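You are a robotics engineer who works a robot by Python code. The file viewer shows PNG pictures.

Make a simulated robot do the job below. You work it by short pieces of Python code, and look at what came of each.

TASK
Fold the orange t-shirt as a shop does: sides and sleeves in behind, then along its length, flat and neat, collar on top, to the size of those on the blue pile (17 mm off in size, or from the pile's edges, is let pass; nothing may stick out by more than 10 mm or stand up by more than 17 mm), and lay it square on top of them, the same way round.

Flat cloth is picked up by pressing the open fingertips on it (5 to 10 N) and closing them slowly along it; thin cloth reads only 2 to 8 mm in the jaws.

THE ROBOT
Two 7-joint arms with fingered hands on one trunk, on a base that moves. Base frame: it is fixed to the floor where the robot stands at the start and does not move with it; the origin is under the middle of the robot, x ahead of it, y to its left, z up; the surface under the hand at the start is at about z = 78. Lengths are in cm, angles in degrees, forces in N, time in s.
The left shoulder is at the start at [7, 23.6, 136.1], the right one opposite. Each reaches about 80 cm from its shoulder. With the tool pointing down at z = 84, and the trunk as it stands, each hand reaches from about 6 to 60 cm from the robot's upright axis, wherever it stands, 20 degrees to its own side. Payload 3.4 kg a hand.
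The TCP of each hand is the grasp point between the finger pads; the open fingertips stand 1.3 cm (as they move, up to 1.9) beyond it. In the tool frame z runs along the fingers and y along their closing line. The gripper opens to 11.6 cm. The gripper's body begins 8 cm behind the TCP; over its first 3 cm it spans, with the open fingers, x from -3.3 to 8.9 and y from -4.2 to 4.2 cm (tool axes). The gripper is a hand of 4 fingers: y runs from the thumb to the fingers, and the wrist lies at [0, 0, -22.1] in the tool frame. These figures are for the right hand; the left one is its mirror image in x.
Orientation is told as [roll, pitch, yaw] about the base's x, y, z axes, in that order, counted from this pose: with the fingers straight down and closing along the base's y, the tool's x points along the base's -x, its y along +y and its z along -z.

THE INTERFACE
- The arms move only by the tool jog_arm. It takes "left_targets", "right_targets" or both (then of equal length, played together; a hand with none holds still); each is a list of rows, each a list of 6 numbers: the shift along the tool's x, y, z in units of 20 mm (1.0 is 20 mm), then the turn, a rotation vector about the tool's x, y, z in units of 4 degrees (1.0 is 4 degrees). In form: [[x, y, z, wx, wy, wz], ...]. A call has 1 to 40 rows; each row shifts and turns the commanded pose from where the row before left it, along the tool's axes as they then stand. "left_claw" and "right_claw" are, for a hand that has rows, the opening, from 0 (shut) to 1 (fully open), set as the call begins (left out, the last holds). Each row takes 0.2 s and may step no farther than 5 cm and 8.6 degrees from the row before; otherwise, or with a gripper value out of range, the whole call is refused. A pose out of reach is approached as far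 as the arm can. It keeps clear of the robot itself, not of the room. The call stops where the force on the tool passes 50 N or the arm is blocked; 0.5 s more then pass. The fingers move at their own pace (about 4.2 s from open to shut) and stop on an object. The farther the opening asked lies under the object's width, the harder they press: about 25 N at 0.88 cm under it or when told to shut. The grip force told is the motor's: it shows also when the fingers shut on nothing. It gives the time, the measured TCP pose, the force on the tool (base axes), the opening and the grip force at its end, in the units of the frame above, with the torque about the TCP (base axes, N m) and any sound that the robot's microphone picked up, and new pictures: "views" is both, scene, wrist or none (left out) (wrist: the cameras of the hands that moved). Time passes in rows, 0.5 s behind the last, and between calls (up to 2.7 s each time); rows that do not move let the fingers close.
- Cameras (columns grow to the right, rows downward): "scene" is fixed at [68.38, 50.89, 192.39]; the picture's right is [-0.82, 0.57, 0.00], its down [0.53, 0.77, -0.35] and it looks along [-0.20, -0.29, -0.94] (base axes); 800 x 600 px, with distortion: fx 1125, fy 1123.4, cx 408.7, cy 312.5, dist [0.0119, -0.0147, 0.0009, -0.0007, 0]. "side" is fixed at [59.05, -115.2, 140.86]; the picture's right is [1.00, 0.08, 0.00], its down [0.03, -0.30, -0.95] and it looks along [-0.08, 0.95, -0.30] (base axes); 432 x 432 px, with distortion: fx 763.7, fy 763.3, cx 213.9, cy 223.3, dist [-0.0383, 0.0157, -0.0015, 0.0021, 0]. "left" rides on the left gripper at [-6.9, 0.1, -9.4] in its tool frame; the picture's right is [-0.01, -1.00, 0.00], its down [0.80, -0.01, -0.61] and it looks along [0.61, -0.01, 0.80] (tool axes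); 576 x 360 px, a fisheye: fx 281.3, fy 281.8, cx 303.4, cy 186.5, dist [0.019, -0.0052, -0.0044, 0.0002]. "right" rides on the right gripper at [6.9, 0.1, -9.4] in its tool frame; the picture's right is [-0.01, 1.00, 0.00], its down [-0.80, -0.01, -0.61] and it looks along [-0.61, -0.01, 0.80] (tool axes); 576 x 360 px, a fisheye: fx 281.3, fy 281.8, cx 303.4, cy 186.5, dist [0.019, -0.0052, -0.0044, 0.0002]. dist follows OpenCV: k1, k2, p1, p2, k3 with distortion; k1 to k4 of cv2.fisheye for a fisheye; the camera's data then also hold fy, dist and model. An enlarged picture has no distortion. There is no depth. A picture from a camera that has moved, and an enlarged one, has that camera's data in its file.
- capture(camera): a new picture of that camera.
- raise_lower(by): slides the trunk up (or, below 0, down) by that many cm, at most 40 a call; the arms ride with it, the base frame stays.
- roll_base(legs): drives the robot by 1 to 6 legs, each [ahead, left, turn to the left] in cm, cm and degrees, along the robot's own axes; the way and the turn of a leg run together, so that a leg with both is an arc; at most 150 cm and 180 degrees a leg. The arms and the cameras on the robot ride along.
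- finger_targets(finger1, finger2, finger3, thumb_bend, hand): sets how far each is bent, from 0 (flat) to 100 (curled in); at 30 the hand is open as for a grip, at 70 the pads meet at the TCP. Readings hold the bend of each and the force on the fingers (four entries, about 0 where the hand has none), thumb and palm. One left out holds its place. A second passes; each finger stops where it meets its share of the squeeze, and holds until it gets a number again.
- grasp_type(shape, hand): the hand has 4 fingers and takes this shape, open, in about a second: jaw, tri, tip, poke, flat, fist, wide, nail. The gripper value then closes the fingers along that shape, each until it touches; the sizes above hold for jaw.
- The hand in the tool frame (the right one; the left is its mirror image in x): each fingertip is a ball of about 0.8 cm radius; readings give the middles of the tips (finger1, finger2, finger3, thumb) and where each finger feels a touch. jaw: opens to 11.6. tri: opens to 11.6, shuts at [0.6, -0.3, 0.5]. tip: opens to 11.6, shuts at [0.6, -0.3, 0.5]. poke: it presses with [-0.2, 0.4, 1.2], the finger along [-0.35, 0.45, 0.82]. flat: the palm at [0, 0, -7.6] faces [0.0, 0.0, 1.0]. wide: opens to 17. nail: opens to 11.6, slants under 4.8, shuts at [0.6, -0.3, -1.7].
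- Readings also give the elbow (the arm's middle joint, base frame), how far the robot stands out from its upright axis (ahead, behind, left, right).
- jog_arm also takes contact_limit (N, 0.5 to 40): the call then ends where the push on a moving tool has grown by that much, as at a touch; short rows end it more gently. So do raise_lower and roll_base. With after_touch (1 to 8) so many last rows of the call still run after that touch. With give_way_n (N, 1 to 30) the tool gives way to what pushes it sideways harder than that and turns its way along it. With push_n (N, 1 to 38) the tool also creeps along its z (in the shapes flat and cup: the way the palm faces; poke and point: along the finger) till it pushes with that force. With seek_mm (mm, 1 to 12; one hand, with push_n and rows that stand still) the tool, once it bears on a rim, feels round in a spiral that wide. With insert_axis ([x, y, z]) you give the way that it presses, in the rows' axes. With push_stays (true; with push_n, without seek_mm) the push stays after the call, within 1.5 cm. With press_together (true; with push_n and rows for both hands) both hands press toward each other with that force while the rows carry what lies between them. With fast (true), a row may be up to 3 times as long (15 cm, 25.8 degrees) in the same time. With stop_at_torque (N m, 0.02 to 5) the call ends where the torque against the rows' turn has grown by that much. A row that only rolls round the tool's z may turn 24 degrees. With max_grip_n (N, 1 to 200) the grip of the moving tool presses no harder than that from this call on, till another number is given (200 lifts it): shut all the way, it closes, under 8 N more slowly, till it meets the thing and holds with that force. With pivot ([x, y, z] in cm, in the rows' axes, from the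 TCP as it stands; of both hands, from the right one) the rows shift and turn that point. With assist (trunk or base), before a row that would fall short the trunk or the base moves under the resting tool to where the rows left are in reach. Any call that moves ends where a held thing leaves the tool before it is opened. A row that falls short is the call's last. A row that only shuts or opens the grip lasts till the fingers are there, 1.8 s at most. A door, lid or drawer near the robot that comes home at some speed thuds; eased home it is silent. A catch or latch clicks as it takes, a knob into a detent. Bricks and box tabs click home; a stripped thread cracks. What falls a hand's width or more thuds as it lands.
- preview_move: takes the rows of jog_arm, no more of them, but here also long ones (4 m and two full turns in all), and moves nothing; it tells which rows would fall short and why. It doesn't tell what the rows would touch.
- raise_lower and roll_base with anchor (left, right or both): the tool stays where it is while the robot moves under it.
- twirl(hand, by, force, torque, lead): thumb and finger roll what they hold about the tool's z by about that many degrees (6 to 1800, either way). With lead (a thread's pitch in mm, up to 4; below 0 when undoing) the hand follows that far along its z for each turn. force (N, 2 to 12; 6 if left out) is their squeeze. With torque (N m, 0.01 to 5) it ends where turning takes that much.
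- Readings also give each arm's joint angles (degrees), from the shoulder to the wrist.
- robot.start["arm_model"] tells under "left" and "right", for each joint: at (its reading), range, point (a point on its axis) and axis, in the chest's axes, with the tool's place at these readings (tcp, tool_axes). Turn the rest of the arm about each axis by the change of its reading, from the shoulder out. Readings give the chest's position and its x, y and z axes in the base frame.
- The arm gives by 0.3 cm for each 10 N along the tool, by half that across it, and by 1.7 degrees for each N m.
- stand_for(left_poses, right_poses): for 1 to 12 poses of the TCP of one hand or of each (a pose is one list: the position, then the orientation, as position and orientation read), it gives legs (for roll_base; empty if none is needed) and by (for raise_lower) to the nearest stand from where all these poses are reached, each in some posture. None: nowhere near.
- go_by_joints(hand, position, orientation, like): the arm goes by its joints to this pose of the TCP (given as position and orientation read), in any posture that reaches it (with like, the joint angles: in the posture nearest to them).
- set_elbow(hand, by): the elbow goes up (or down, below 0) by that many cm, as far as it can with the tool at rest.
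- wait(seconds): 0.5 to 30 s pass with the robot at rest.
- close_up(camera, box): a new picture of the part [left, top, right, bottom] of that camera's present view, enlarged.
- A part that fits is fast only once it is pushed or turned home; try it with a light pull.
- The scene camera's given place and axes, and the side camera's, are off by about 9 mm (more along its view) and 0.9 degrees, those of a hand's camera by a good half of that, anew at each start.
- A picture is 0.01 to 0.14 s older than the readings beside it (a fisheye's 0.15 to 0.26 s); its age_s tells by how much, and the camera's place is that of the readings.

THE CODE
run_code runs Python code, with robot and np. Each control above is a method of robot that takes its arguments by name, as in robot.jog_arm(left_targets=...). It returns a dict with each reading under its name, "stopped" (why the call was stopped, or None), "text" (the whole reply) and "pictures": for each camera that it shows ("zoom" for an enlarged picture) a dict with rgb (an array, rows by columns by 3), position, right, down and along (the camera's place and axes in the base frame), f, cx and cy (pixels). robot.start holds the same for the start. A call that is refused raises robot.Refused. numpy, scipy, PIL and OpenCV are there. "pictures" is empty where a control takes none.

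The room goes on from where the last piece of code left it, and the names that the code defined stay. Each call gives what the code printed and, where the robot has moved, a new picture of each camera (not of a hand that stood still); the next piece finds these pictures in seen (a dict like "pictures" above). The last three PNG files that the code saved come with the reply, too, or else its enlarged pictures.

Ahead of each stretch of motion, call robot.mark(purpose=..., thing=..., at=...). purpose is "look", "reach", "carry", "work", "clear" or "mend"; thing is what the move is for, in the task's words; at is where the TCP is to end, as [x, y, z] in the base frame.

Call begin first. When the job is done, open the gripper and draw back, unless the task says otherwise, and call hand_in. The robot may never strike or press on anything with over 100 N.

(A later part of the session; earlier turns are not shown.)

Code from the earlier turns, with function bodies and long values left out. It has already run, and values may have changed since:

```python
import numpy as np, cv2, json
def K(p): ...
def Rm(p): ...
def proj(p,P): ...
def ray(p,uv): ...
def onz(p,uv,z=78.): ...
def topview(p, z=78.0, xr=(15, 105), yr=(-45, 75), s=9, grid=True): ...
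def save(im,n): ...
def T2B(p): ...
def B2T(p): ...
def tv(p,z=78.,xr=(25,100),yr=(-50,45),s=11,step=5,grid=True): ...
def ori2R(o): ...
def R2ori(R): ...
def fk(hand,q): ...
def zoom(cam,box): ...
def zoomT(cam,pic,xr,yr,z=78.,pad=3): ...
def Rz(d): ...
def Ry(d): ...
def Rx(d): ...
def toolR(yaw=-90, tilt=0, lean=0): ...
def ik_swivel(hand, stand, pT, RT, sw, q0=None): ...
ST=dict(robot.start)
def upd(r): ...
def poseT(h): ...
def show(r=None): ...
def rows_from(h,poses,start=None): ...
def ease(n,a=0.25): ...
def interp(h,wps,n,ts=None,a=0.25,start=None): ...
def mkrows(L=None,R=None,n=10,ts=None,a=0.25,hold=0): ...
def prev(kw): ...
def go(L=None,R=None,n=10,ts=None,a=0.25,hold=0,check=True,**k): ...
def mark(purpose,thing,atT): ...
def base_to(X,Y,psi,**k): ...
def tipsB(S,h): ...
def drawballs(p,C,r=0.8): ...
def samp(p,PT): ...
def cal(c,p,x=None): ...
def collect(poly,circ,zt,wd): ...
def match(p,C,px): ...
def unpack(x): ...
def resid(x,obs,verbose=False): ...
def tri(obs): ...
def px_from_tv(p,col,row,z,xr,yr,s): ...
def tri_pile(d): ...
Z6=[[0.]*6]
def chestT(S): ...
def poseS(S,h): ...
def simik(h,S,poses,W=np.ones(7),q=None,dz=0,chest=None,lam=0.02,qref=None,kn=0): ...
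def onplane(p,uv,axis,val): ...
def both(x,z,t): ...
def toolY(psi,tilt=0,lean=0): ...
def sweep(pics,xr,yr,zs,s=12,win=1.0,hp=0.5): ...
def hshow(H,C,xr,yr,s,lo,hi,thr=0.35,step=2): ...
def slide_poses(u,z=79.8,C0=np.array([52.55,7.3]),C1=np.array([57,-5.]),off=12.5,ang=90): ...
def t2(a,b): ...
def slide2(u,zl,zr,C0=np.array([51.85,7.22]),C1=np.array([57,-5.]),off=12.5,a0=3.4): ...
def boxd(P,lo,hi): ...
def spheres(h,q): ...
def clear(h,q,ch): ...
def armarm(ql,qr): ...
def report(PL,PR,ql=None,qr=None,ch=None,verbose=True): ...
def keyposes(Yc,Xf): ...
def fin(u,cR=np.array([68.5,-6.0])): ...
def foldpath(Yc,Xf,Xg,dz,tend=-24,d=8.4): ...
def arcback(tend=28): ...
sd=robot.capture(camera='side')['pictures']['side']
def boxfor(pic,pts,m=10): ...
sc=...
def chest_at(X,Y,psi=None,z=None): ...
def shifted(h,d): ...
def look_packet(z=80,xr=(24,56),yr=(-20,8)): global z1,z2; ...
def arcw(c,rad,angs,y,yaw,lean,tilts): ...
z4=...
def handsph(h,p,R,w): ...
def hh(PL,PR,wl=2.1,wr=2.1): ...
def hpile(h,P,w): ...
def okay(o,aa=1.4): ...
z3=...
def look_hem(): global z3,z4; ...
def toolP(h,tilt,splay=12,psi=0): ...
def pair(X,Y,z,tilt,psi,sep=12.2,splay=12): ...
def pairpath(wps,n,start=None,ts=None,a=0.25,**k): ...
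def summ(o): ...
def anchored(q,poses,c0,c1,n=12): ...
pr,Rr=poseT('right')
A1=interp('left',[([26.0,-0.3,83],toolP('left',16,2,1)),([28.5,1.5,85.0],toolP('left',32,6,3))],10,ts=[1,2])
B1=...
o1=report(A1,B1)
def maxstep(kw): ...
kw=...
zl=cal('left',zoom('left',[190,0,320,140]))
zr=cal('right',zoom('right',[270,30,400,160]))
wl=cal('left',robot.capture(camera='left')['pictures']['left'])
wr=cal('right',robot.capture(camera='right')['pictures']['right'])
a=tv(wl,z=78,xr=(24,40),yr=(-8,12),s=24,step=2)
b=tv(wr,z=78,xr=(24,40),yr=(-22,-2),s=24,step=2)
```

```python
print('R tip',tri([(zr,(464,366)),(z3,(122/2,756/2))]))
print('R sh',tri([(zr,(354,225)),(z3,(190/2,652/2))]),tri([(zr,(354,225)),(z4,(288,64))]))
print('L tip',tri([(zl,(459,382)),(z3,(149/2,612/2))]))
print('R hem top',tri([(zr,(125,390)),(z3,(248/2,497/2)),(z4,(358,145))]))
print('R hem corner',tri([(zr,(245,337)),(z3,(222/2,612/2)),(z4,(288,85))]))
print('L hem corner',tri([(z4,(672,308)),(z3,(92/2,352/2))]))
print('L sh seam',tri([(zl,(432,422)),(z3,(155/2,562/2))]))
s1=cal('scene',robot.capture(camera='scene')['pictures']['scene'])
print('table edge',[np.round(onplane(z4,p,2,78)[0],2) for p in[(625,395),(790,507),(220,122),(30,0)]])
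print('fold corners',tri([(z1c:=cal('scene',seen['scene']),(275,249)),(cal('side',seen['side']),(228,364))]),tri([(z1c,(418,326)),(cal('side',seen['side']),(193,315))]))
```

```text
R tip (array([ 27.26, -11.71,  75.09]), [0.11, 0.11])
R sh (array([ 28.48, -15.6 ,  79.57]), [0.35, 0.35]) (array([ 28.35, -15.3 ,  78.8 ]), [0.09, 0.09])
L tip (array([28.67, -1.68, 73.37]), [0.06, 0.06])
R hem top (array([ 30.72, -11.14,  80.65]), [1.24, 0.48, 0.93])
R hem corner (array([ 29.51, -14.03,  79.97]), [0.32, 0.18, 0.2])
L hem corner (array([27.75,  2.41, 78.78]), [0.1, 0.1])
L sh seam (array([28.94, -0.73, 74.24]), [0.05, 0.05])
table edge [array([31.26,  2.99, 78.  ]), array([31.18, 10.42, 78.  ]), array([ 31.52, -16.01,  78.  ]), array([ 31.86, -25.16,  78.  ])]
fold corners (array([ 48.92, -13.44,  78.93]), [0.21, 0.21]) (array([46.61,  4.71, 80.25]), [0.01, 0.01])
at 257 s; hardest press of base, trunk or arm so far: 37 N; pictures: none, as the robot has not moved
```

```python
TG=66; WG=9.8
def tcp_from_lower(h,X,z,w=WG,t=TG,psi=5):
    R=toolP(h,t,12,psi); s=-1 if h=='left' else 1
    off=R@np.array([0,s*(w/2+0.8),0.5]); Y=0.4 if h=='left' else -11.75
    p=np.array([X-off[0],Y,z-off[2]]); p[1]+=(p[0]-31)*np.tan(np.radians(psi))*0.5
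    return p,R
wl_=tcp_from_lower('left',24.6,71.2); wr_=tcp_from_lower('right',24.4,73.0); print(wl_[0],wr_[0])
PL=interp('left',[wl_],11); PR=interp('right',[(np.array([25.8,-12.8,83.]),toolP('right',52,11,4.5)),wr_],11,ts=[1,2])
IL=interp('left',[tcp_from_lower('left',*p) for p in[(31.3,71.2),(30.0,72.8),(28.7,74.6),(28.15,75.7)]],16,start=PL[-1],ts=[3,4.3,5.5,6.3])
IR=interp('right',[tcp_from_lower('right',*p) for p in[(29.7,72.9),(29.3,73.8),(28.6,75.0),(28.3,75.7)]],16,start=PR[-1],ts=[3,4.3,5.5,6.3])
o=report(PL+IL,PR+IR); print(hh(PL+IL,PR+IR,WG,WG),IL[-1][0],IR[-1][0])
kw=dict(left_targets=rows_from('left',PL),right_targets=rows_from('right',PR)); print(maxstep(kw))
if okay(o) and o['left']['err']<0.1 and o['right']['err']<0.1 and prev(kw):
    r=upd(robot.jog_arm(**kw,left_claw=WG/11.6,right_claw=WG/11.6)); show(r)
    def look_side(box=((16,5,68),(16,-15,68),(40,5,90),(40,-15,90))):
        global z3
        b=boxfor(cal('side',sd),list(box),2); z3=cal('side',zoom('side',b))
        save(cv2.resize(np.uint8(np.clip((z3['rgb']/255.)**0.85*290,0,255)),None,fx=2,fy=2,interpolation=cv2.INTER_CUBIC),'b.png')
    look_side(); print(ST['left_fingertips'],ST['right_fingertips'])
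```

```text
[26.46  0.2  76.61] [ 26.27 -11.96  78.41]
left end [ -8.  34. -72.  79. -87. -56. 135.] elbow [  4.03  21.57 113.55] err 0.0 lim j7 25 {'torso': 8.4, 'col': 7.7, 'wall': 8.1, 'table': 5.2, 'pile': 16.7}
right end [  25.    4. -124.   64.  -47.  -75.  -46.] elbow [ 16.52 -38.38 111.96] err 0.0 lim j3 21 {'torso': 4.0, 'col': 6.8, 'wall': 51.3, 'table': 6.0, 'pile': 9.6}
arm-arm 2.4
2.4 [30.01  0.36 81.11] [ 30.17 -11.79  81.11]
[(1.3, 4.2), (1.1, 4.4)]
preview: every row is in reach
t 260.0 base T [ -0.43 -14.96] psi 0.1 chest z 137.58
left T [26.43  0.23 76.65] ori [ 66.3  -4.8 -96.1] F [-1.23 -0.55 -1.3 ] w 9.92 gf 0.1 elbow [  3.67  18.04 112.  ] q [ -9.  26. -75.  62. -94. -60. 146.]
right T [ 26.25 -11.96  78.45] ori [-66.5  -4.8 105.8] F [ 0.85  0.36 -1.3 ] w 9.83 gf 0.0 elbow [ 13.15 -36.42 110.9 ] q [  17.    0. -125.   52.  -51.  -76.  -40.]
[[-1.86, 5.69, 0.49], [1.87, 5.73, 0.48], [1.84, -5.75, 0.55], [-1.8, -5.68, 0.45]] [[1.83, 5.66, 0.44], [-1.95, 5.79, 0.49], [-1.9, -5.72, 0.46], [1.84, -5.71, 0.51]]
at 260 s; hardest press of base, trunk or arm so far: 37 N; pictures: scene, right, left, side, b.png
```

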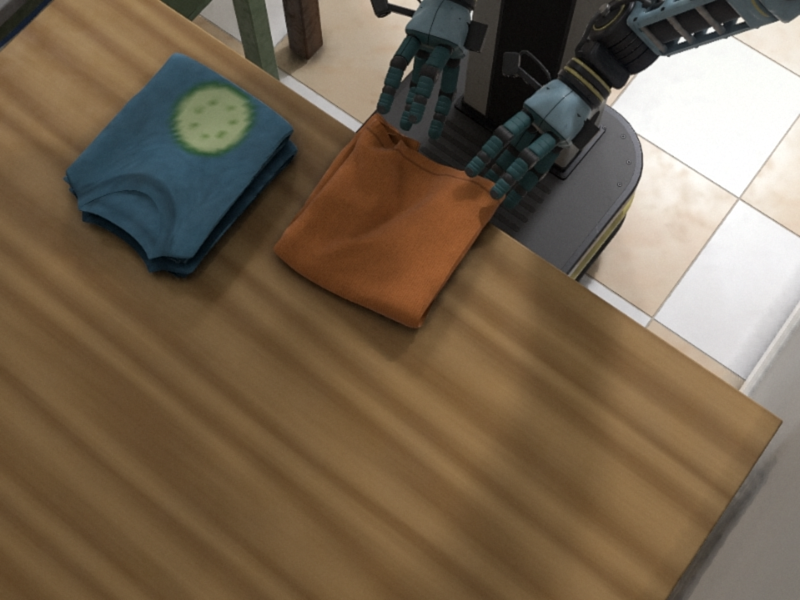

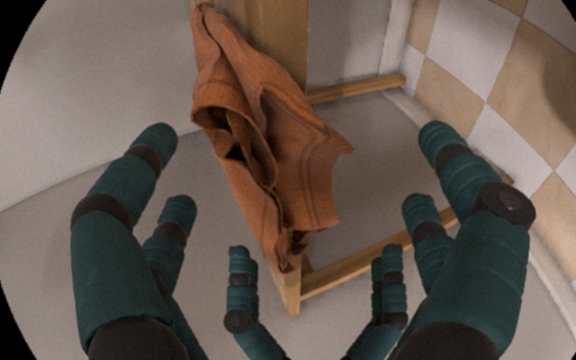

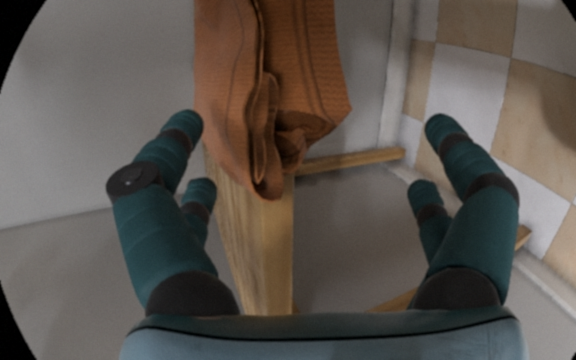

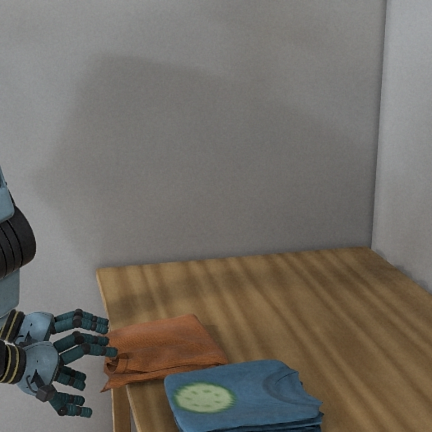

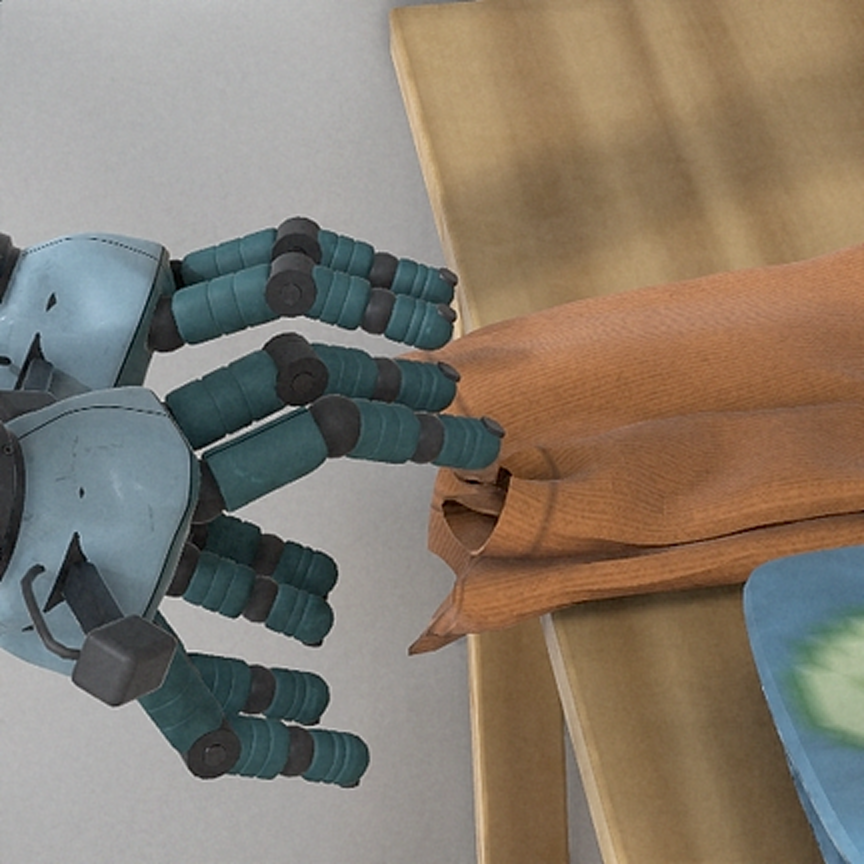

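```python
zl=cal('left',zoom('left',[200,20,380,220])); zr=cal('right',zoom('right',[180,80,370,290]))
save(np.uint8(np.clip((np.hstack([zl['rgb'],zr['rgb']])/255.)**0.8*300,0,255)),'a.png')
```

```text
at 260 s; hardest press of base, trunk or arm so far: 37 N; pictures: a.png
```

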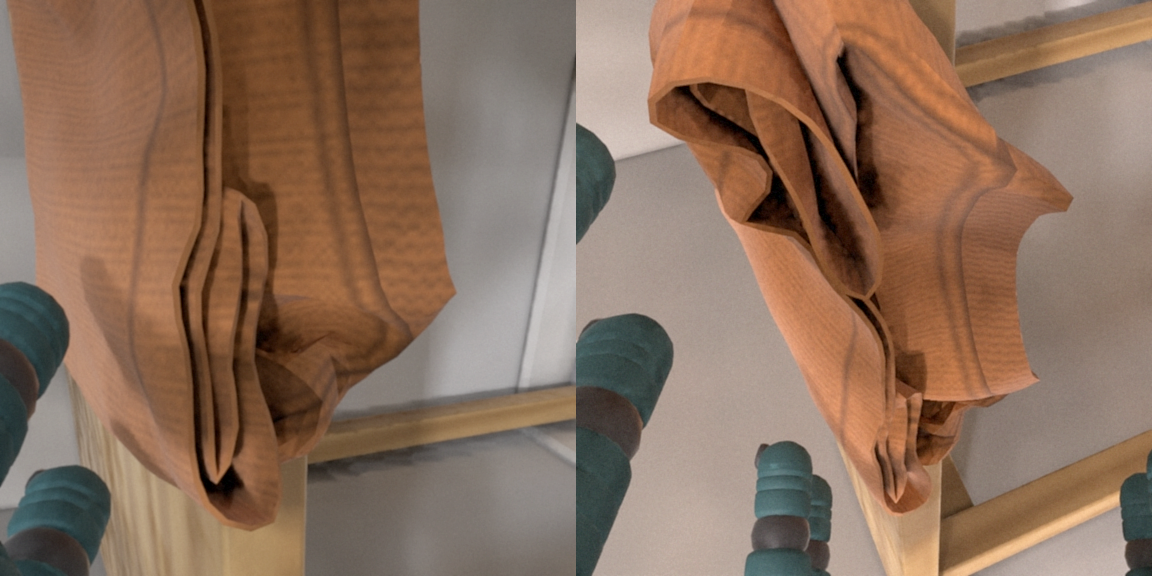

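```python
print('L sh',tri([(zl,(308,457)),(zr,(366,460))]),'L hem',tri([(zl,(240,527)),(zr,(322,513))]),'L tip',tri([(zl,(455,293)),(zr,(462,380))]))
IL=interp('left',[tcp_from_lower('left',*p) for p in[(31.2,71.1),(29.9,72.7),(28.7,74.5),(28.15,75.7)]],16,ts=[3,4.3,5.5,6.3],a=0.2)
IR=interp('right',[tcp_from_lower('right',*p) for p in[(29.7,72.8),(29.3,73.7),(28.6,74.9),(28.3,75.7)]],16,ts=[3,4.3,5.5,6.3],a=0.2)
o=report(IL,IR); kw=dict(left_targets=rows_from('left',IL),right_targets=rows_from('right',IR))
if okay(o) and prev(kw):
    mark('reach','orange t-shirt',[30.5,0.4,81.3])
    r=upd(robot.jog_arm(**kw)); show(r); look_side()
    def look_wrists(bl=[200,0,420,230],br=[190,60,420,300]):
        global zl,zr
        zl=cal('left',zoom('left',bl)); zr=cal('right',zoom('right',br))
        save(np.uint8(np.clip((np.hstack([zl['rgb'],zr['rgb']])/255.)**0.8*300,0,255)),'a.png')
    look_wrists()
```

```text
L sh (array([28.49,  1.47, 76.86]), [0.14, 0.14]) L hem (array([27.61,  2.24, 78.74]), [0.24, 0.24]) L tip (array([28.58, -1.68, 73.6 ]), [0.07, 0.07])
left end [ -9.  34. -71.  79. -87. -56. 135.] elbow [  3.86  21.53 113.54] err 0.0 lim j7 26 {'torso': 8.4, 'col': 8.5, 'wall': 13.5, 'table': 5.2, 'pile': 16.7}
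right end [  24.    5. -123.   63.  -48.  -75.  -46.] elbow [ 16.32 -38.5  111.91] err 0.0 lim j3 22 {'torso': 4.0, 'col': 7.0, 'wall': 51.3, 'table': 5.9, 'pile': 9.6}
arm-arm 2.4
preview: every row is in reach
t 263.6 base T [ -0.43 -14.96] psi 0.1 chest z 137.59
left T [29.99  0.38 81.08] ori [ 66.5  -5.1 -96. ] F [-1.38 -1.03 -1.4 ] w 9.92 gf 0.1 elbow [  3.93  21.52 113.5 ] q [ -9.  34. -71.  79. -88. -56. 136.]
right T [ 30.21 -11.78  81.03] ori [-66.4  -4.8 106.3] F [-0.08  1.07 -1.8 ] w 9.83 gf 0.1 elbow [ 16.69 -38.5  111.9 ] q [  24.    5. -124.   64.  -48.  -75.  -46.]
at 264 s; hardest press of base, trunk or arm so far: 37 N; pictures: scene, right, left, side, b.png, a.png
```

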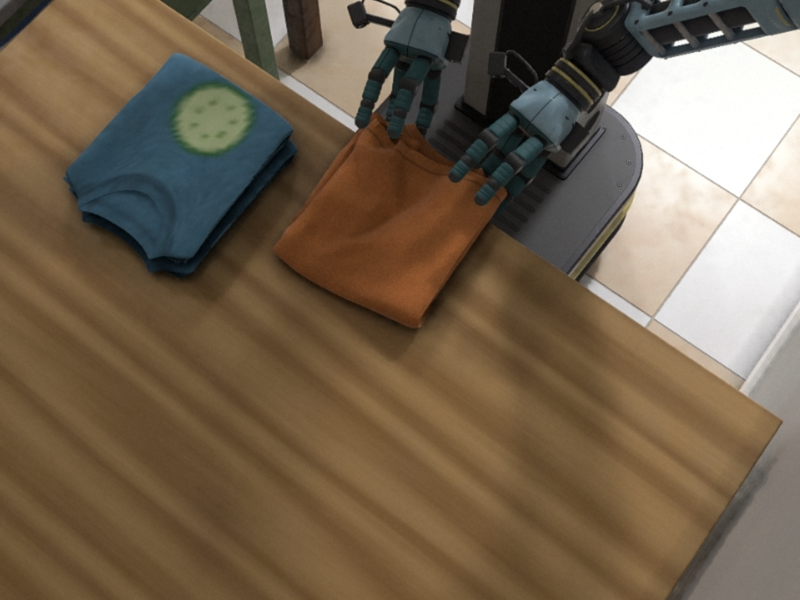

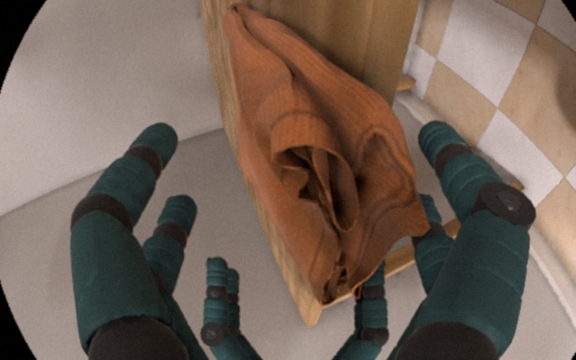

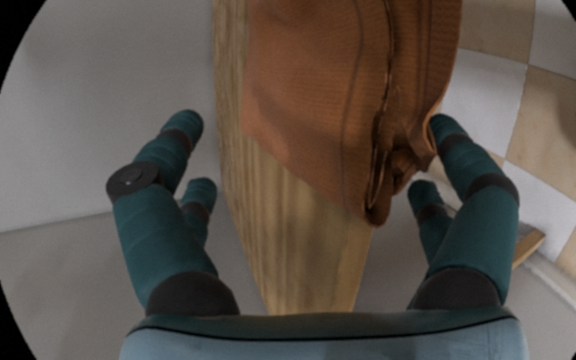

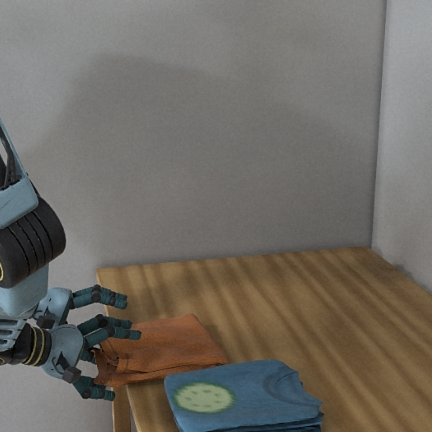

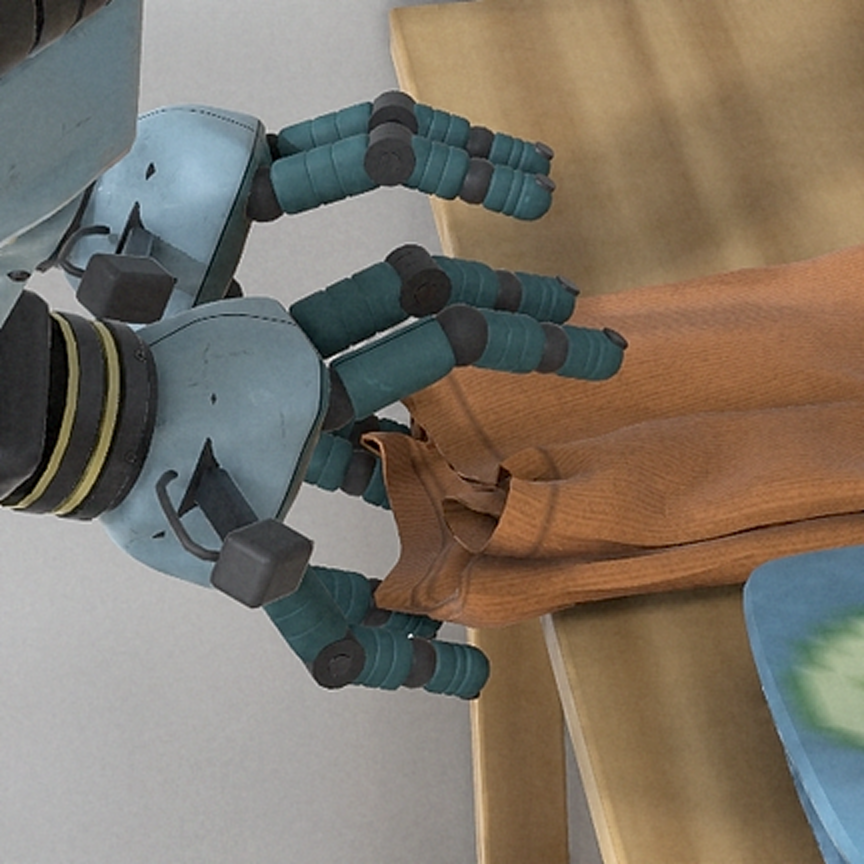

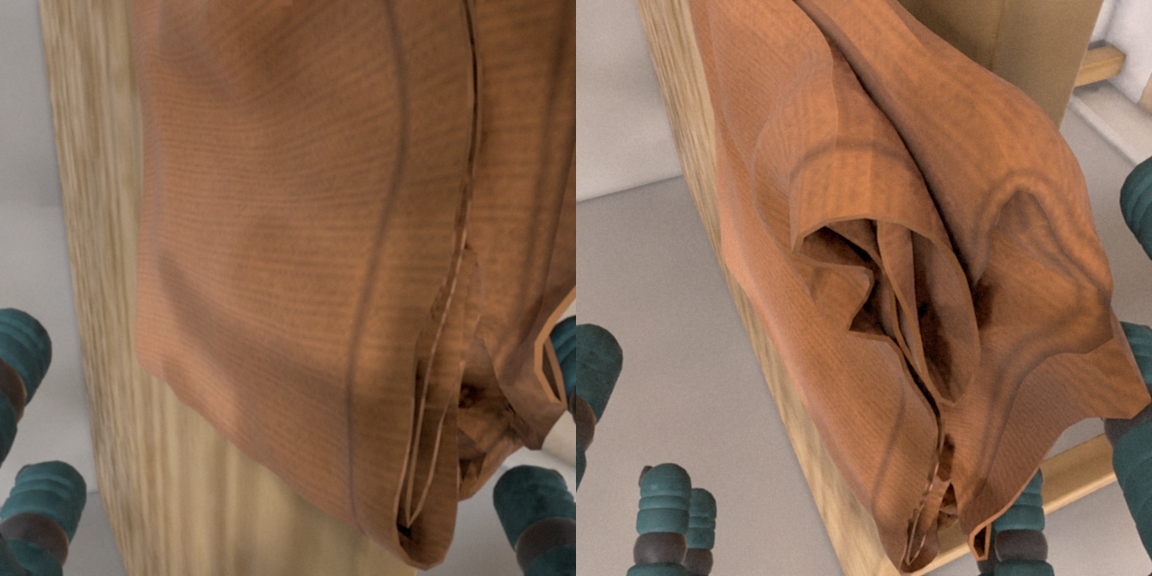

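```python
r=upd(robot.jog_arm(left_targets=Z6*3,right_targets=Z6*3,left_claw=3/11.6,right_claw=3/11.6)); show(r); print(ST['left_fingertips'],ST['right_fingertips'])
if max(ST['left_gripper_width'],ST['right_gripper_width'])<3.6:
    gL=np.array([30.6,0.2,81.45]); gR=np.array([31.65,-11.75,81.45])
    pl,Rl=poseT('left'); pr,Rr=poseT('right')
    r=go(L=[(pl+[0.1,0,0.35],toolP('left',TG,12,5)),(gL,toolP('left',TG,12,5))],R=[(pr+[0.2,0,0.45],toolP('right',TG,12,5)),(gR,toolP('right',TG,12,5))],n=5,ts=[1,2.5],check=False)
look_side(); look_wrists()
```

```text
t 266.1 base T [ -0.43 -14.96] psi 0.1 chest z 137.59
left T [29.98  0.37 81.1 ] ori [ 66.6  -5.1 -96. ] F [-1.32 -0.84 -1.5 ] w 1.57 gf 1.2 elbow [  3.93  21.52 113.5 ] q [ -9.  34. -71.  79. -88. -56. 136.]
right T [ 30.18 -11.77  81.05] ori [-66.4  -4.8 106.3] F [-0.27  1.14 -1.6 ] w 1.94 gf 1.3 elbow [ 16.69 -38.5  111.9 ] q [  24.    5. -124.   64.  -48.  -75.  -46.]
[[-1.87, 1.29, 0.28], [1.91, 1.43, 0.3], [1.81, -1.23, 0.32], [-1.78, -1.27, 0.37]] [[1.92, 1.74, 0.33], [-1.9, 1.62, 0.39], [-1.94, -1.68, 0.35], [1.99, -1.65, 0.43]]
t 267.8 base T [ -0.43 -14.96] psi 0.1 chest z 137.59
left T [30.62  0.18 81.45] ori [ 66.6  -4.4 -96. ] F [-2.05 -0.5  -1.2 ] w 1.42 gf 0.5 elbow [  4.06  21.59 113.5 ] q [ -9.  34. -70.  80. -87. -55. 134.]
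right T [ 31.66 -11.76  81.46] ori [-66.3  -4.8 105.8] F [-0.16  0.47 -1.5 ] w 1.97 gf 0.9 elbow [ 17.35 -38.71 112.2 ] q [  26.    5. -123.   65.  -47.  -74.  -46.]
at 268 s; hardest press of base, trunk or arm so far: 37 N; pictures: scene, right, left, side, b.png, a.png
```

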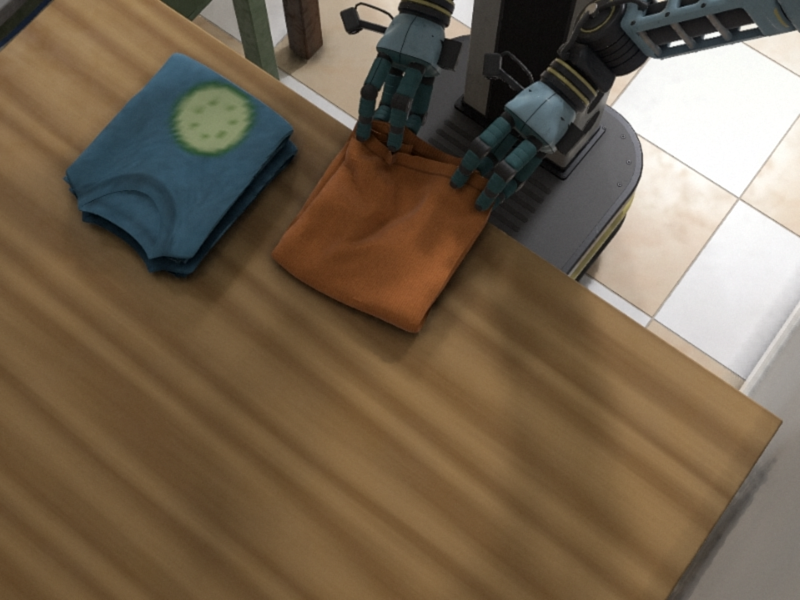

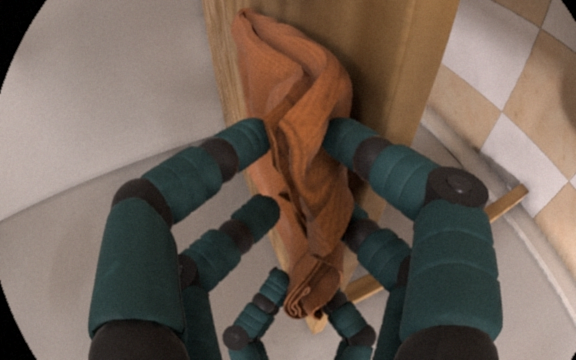

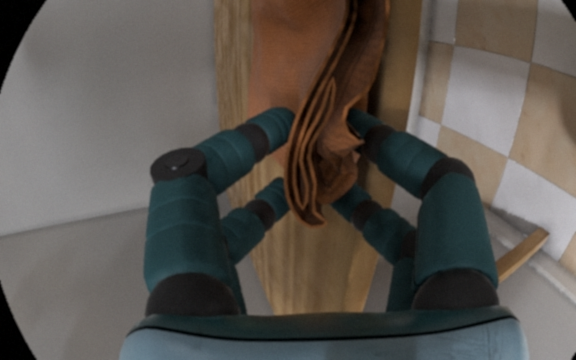

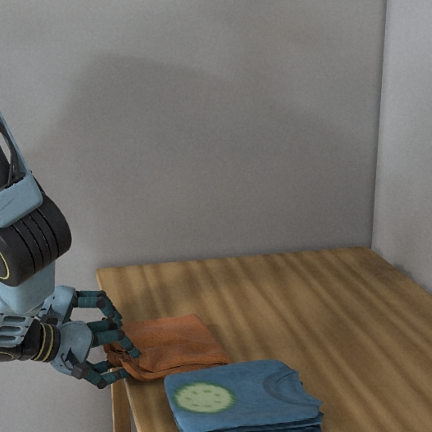

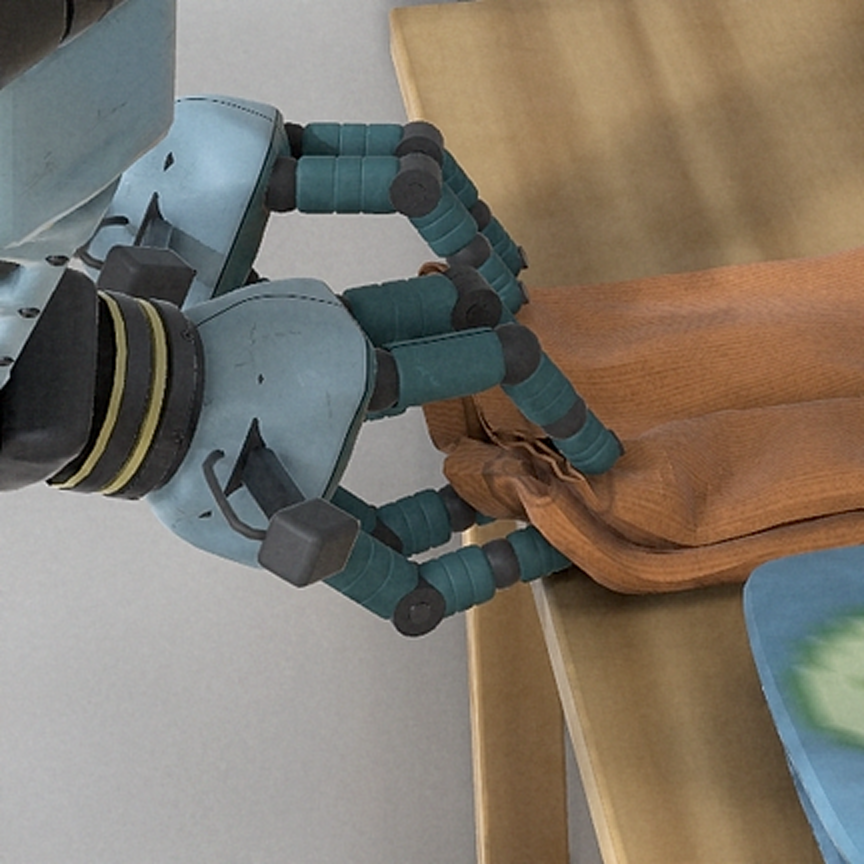

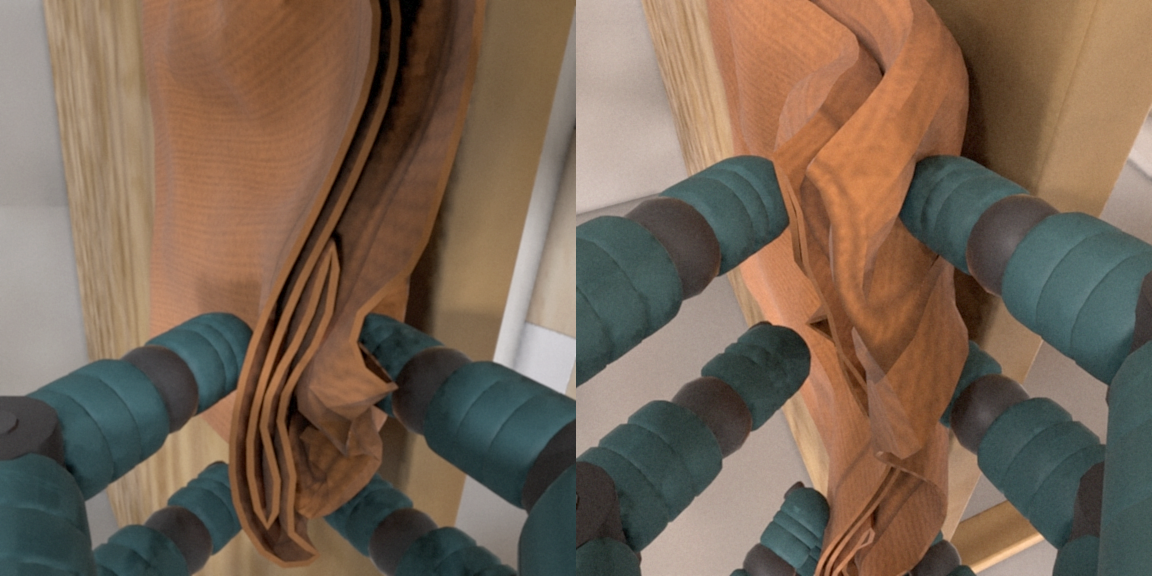

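```python
gL=np.array([31.85,0.3,81.6]); gR=np.array([33.3,-11.7,81.55])
pl,Rl=poseT('left'); pr,Rr=poseT('right')
PL=interp('left',[(pl+[0.25,0,0.3],toolP('left',65,12,5)),(gL,toolP('left',50,12,5))],8,ts=[1,3]); PR=interp('right',[(pr+[0.3,0,0.4],toolP('right',65,12,5)),(gR,toolP('right',50,12,5))],8,ts=[1,3])
o=report(PL,PR); kw=dict(left_targets=rows_from('left',PL),right_targets=rows_from('right',PR))
if okay(o) and prev(kw):
    r=upd(robot.jog_arm(**kw,left_claw=3.4/11.6,right_claw=3.4/11.6)); show(r); print(ST['left_fingertips'],ST['right_fingertips'])
    look_side(((24,5,74),(24,-15,74),(42,5,88),(42,-15,88))); look_wrists()
```

```text
left end [ -8.  41. -65.  95. -58. -43. 112.] elbow [  4.71  24.35 115.22] err 0.0 lim j7 38 {'torso': 9.8, 'col': 11.8, 'wall': 10.6, 'table': 9.4, 'pile': 17.7}
right end [  34.   11. -117.   79.  -29.  -64.  -58.] elbow [ 20.57 -41.6  114.13] err 0.0 lim j3 25 {'torso': 5.6, 'col': 12.2, 'wall': 51.1, 'table': 7.7, 'pile': 8.0}
arm-arm 2.1
preview: every row is in reach
t 269.9 base T [ -0.43 -14.96] psi 0.1 chest z 137.59
left T [31.88  0.32 81.55] ori [ 50.5  -8.  -94.1] F [-0.87 -1.09 -0.4 ] w 3.28 gf 0.1 elbow [  4.75  24.41 115.2 ] q [ -9.  40. -65.  95. -58. -43. 113.]
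right T [ 33.34 -11.65  81.55] ori [-50.7  -7.8 104.2] F [-0.74  0.65 -1.1 ] w 3.51 gf 0.0 elbow [ 20.59 -41.73 114.  ] q [  33.   12. -117.   79.  -30.  -64.  -58.]
[[-1.92, 2.55, 0.5], [1.82, 2.52, 0.46], [1.91, -2.54, 0.54], [-1.86, -2.51, 0.56]] [[1.92, 2.53, 0.5], [-1.9, 2.46, 0.38], [-1.83, -2.52, 0.52], [1.9, -2.42, 0.41]]
at 270 s; hardest press of base, trunk or arm so far: 37 N; pictures: scene, right, left, side, b.png, a.png
```

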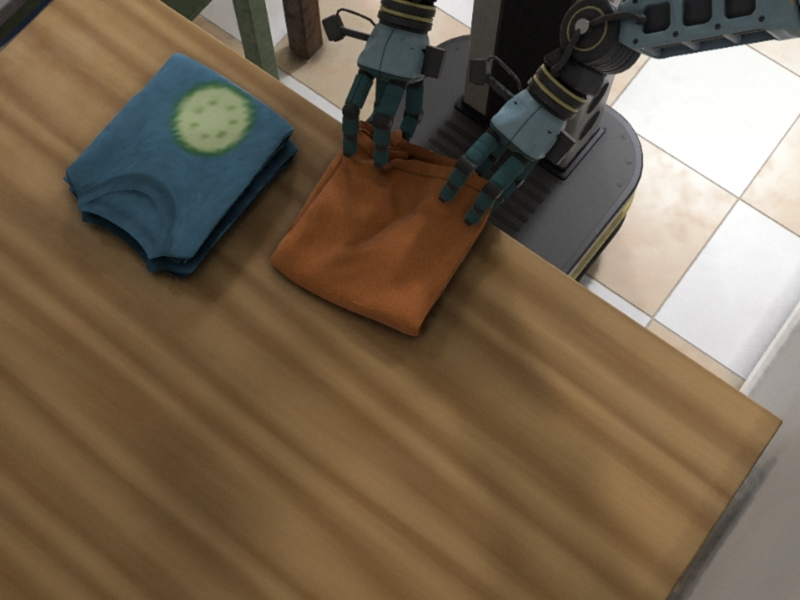

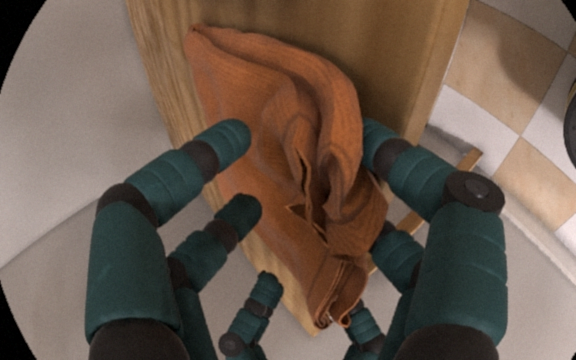

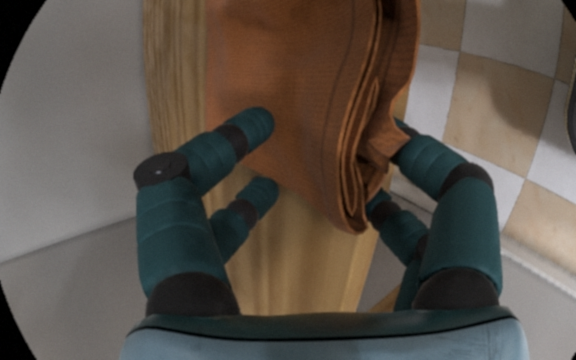

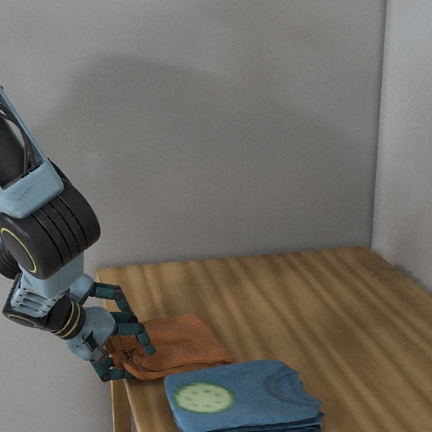

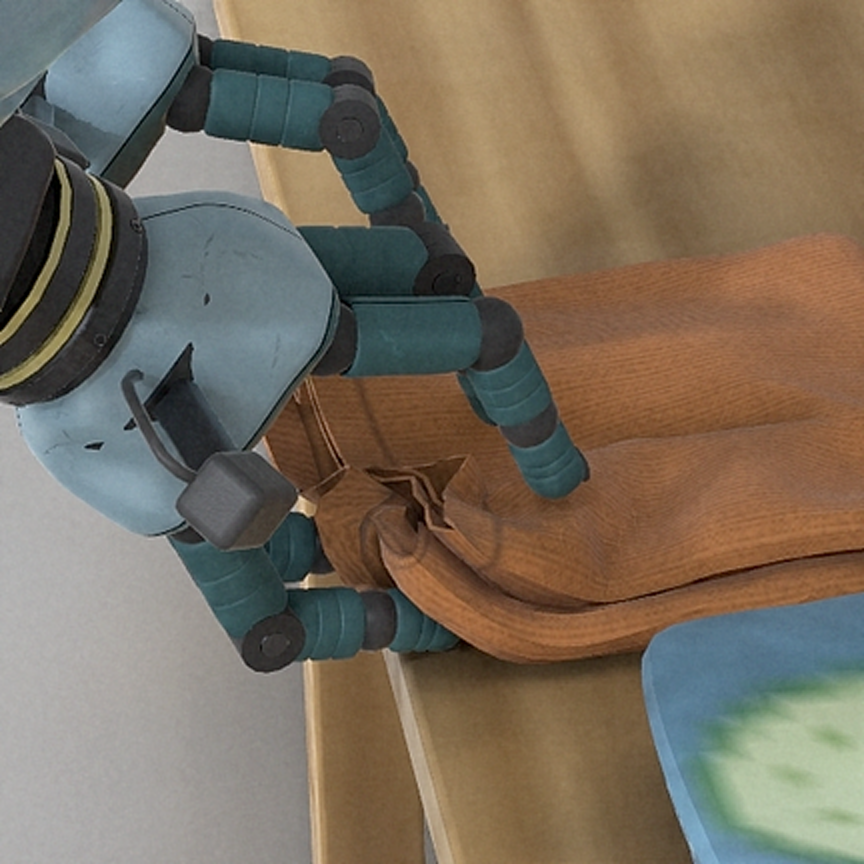

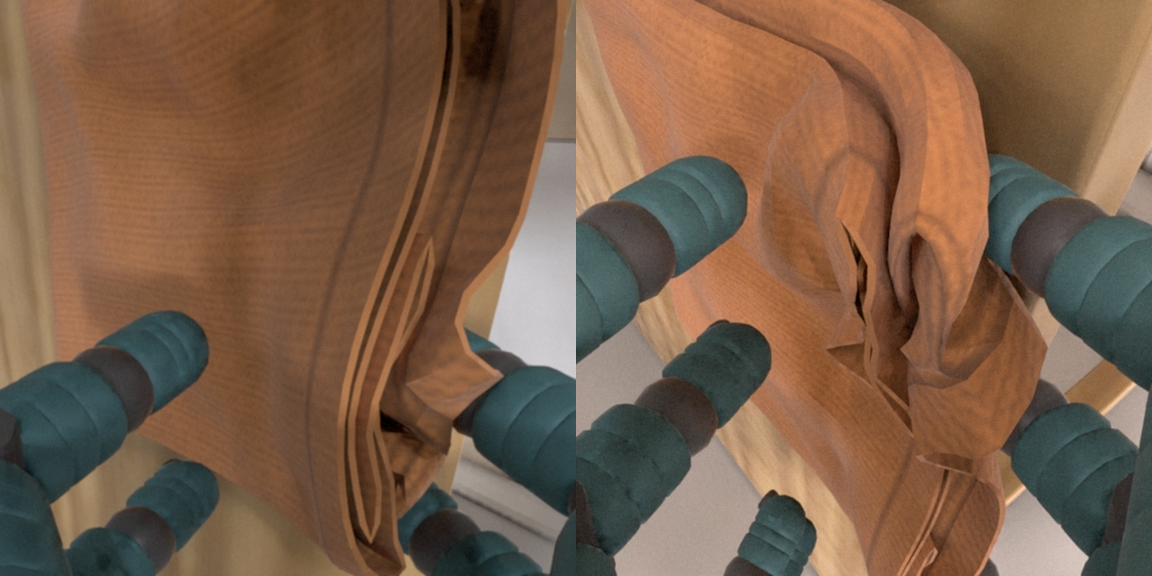

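```python
r=upd(robot.jog_arm(left_targets=Z6*3,right_targets=Z6*3,left_claw=0,right_claw=0,max_grip_n=20)); show(r); print(ST['left_fingertips'],ST['right_fingertips'])
look_side(((24,5,74),(24,-15,74),(42,5,88),(42,-15,88))); look_wrists()
b=boxfor(cal('scene',sc),[(24,8,78),(24,-20,82),(56,8,78),(56,-20,82)],2); z1=cal('scene',zoom('scene',b)); save(tv(z1,z=80,xr=(24,56),yr=(-20,8),s=28,step=2),'c.png')
```

```text
t 272.5 base T [ -0.43 -14.96] psi 0.1 chest z 137.59
left T [31.88  0.32 81.59] ori [ 50.5  -8.  -94.1] F [-0.84 -0.99 -1.  ] w 0.0 gf 19.8 elbow [  4.75  24.41 115.2 ] q [ -9.  41. -65.  96. -58. -43. 112.]
right T [ 33.36 -11.63  81.56] ori [-50.7  -7.8 104.3] F [-0.39  0.44 -0.9 ] w 0.0 gf 20.2 elbow [ 20.59 -41.73 114.  ] q [  33.   12. -116.   79.  -30.  -64.  -58.]
[[-1.9, 1.06, 0.54], [1.86, 0.74, 0.72], [1.87, -0.76, 0.7], [-1.96, -0.71, 0.61]] [[1.85, 0.99, 0.63], [-1.8, 1.06, 0.6], [-1.91, -0.63, 0.61], [1.87, -0.98, 0.57]]
at 273 s; hardest press of base, trunk or arm so far: 37 N; pictures: scene, right, left, side, b.png, a.png, c.png
```

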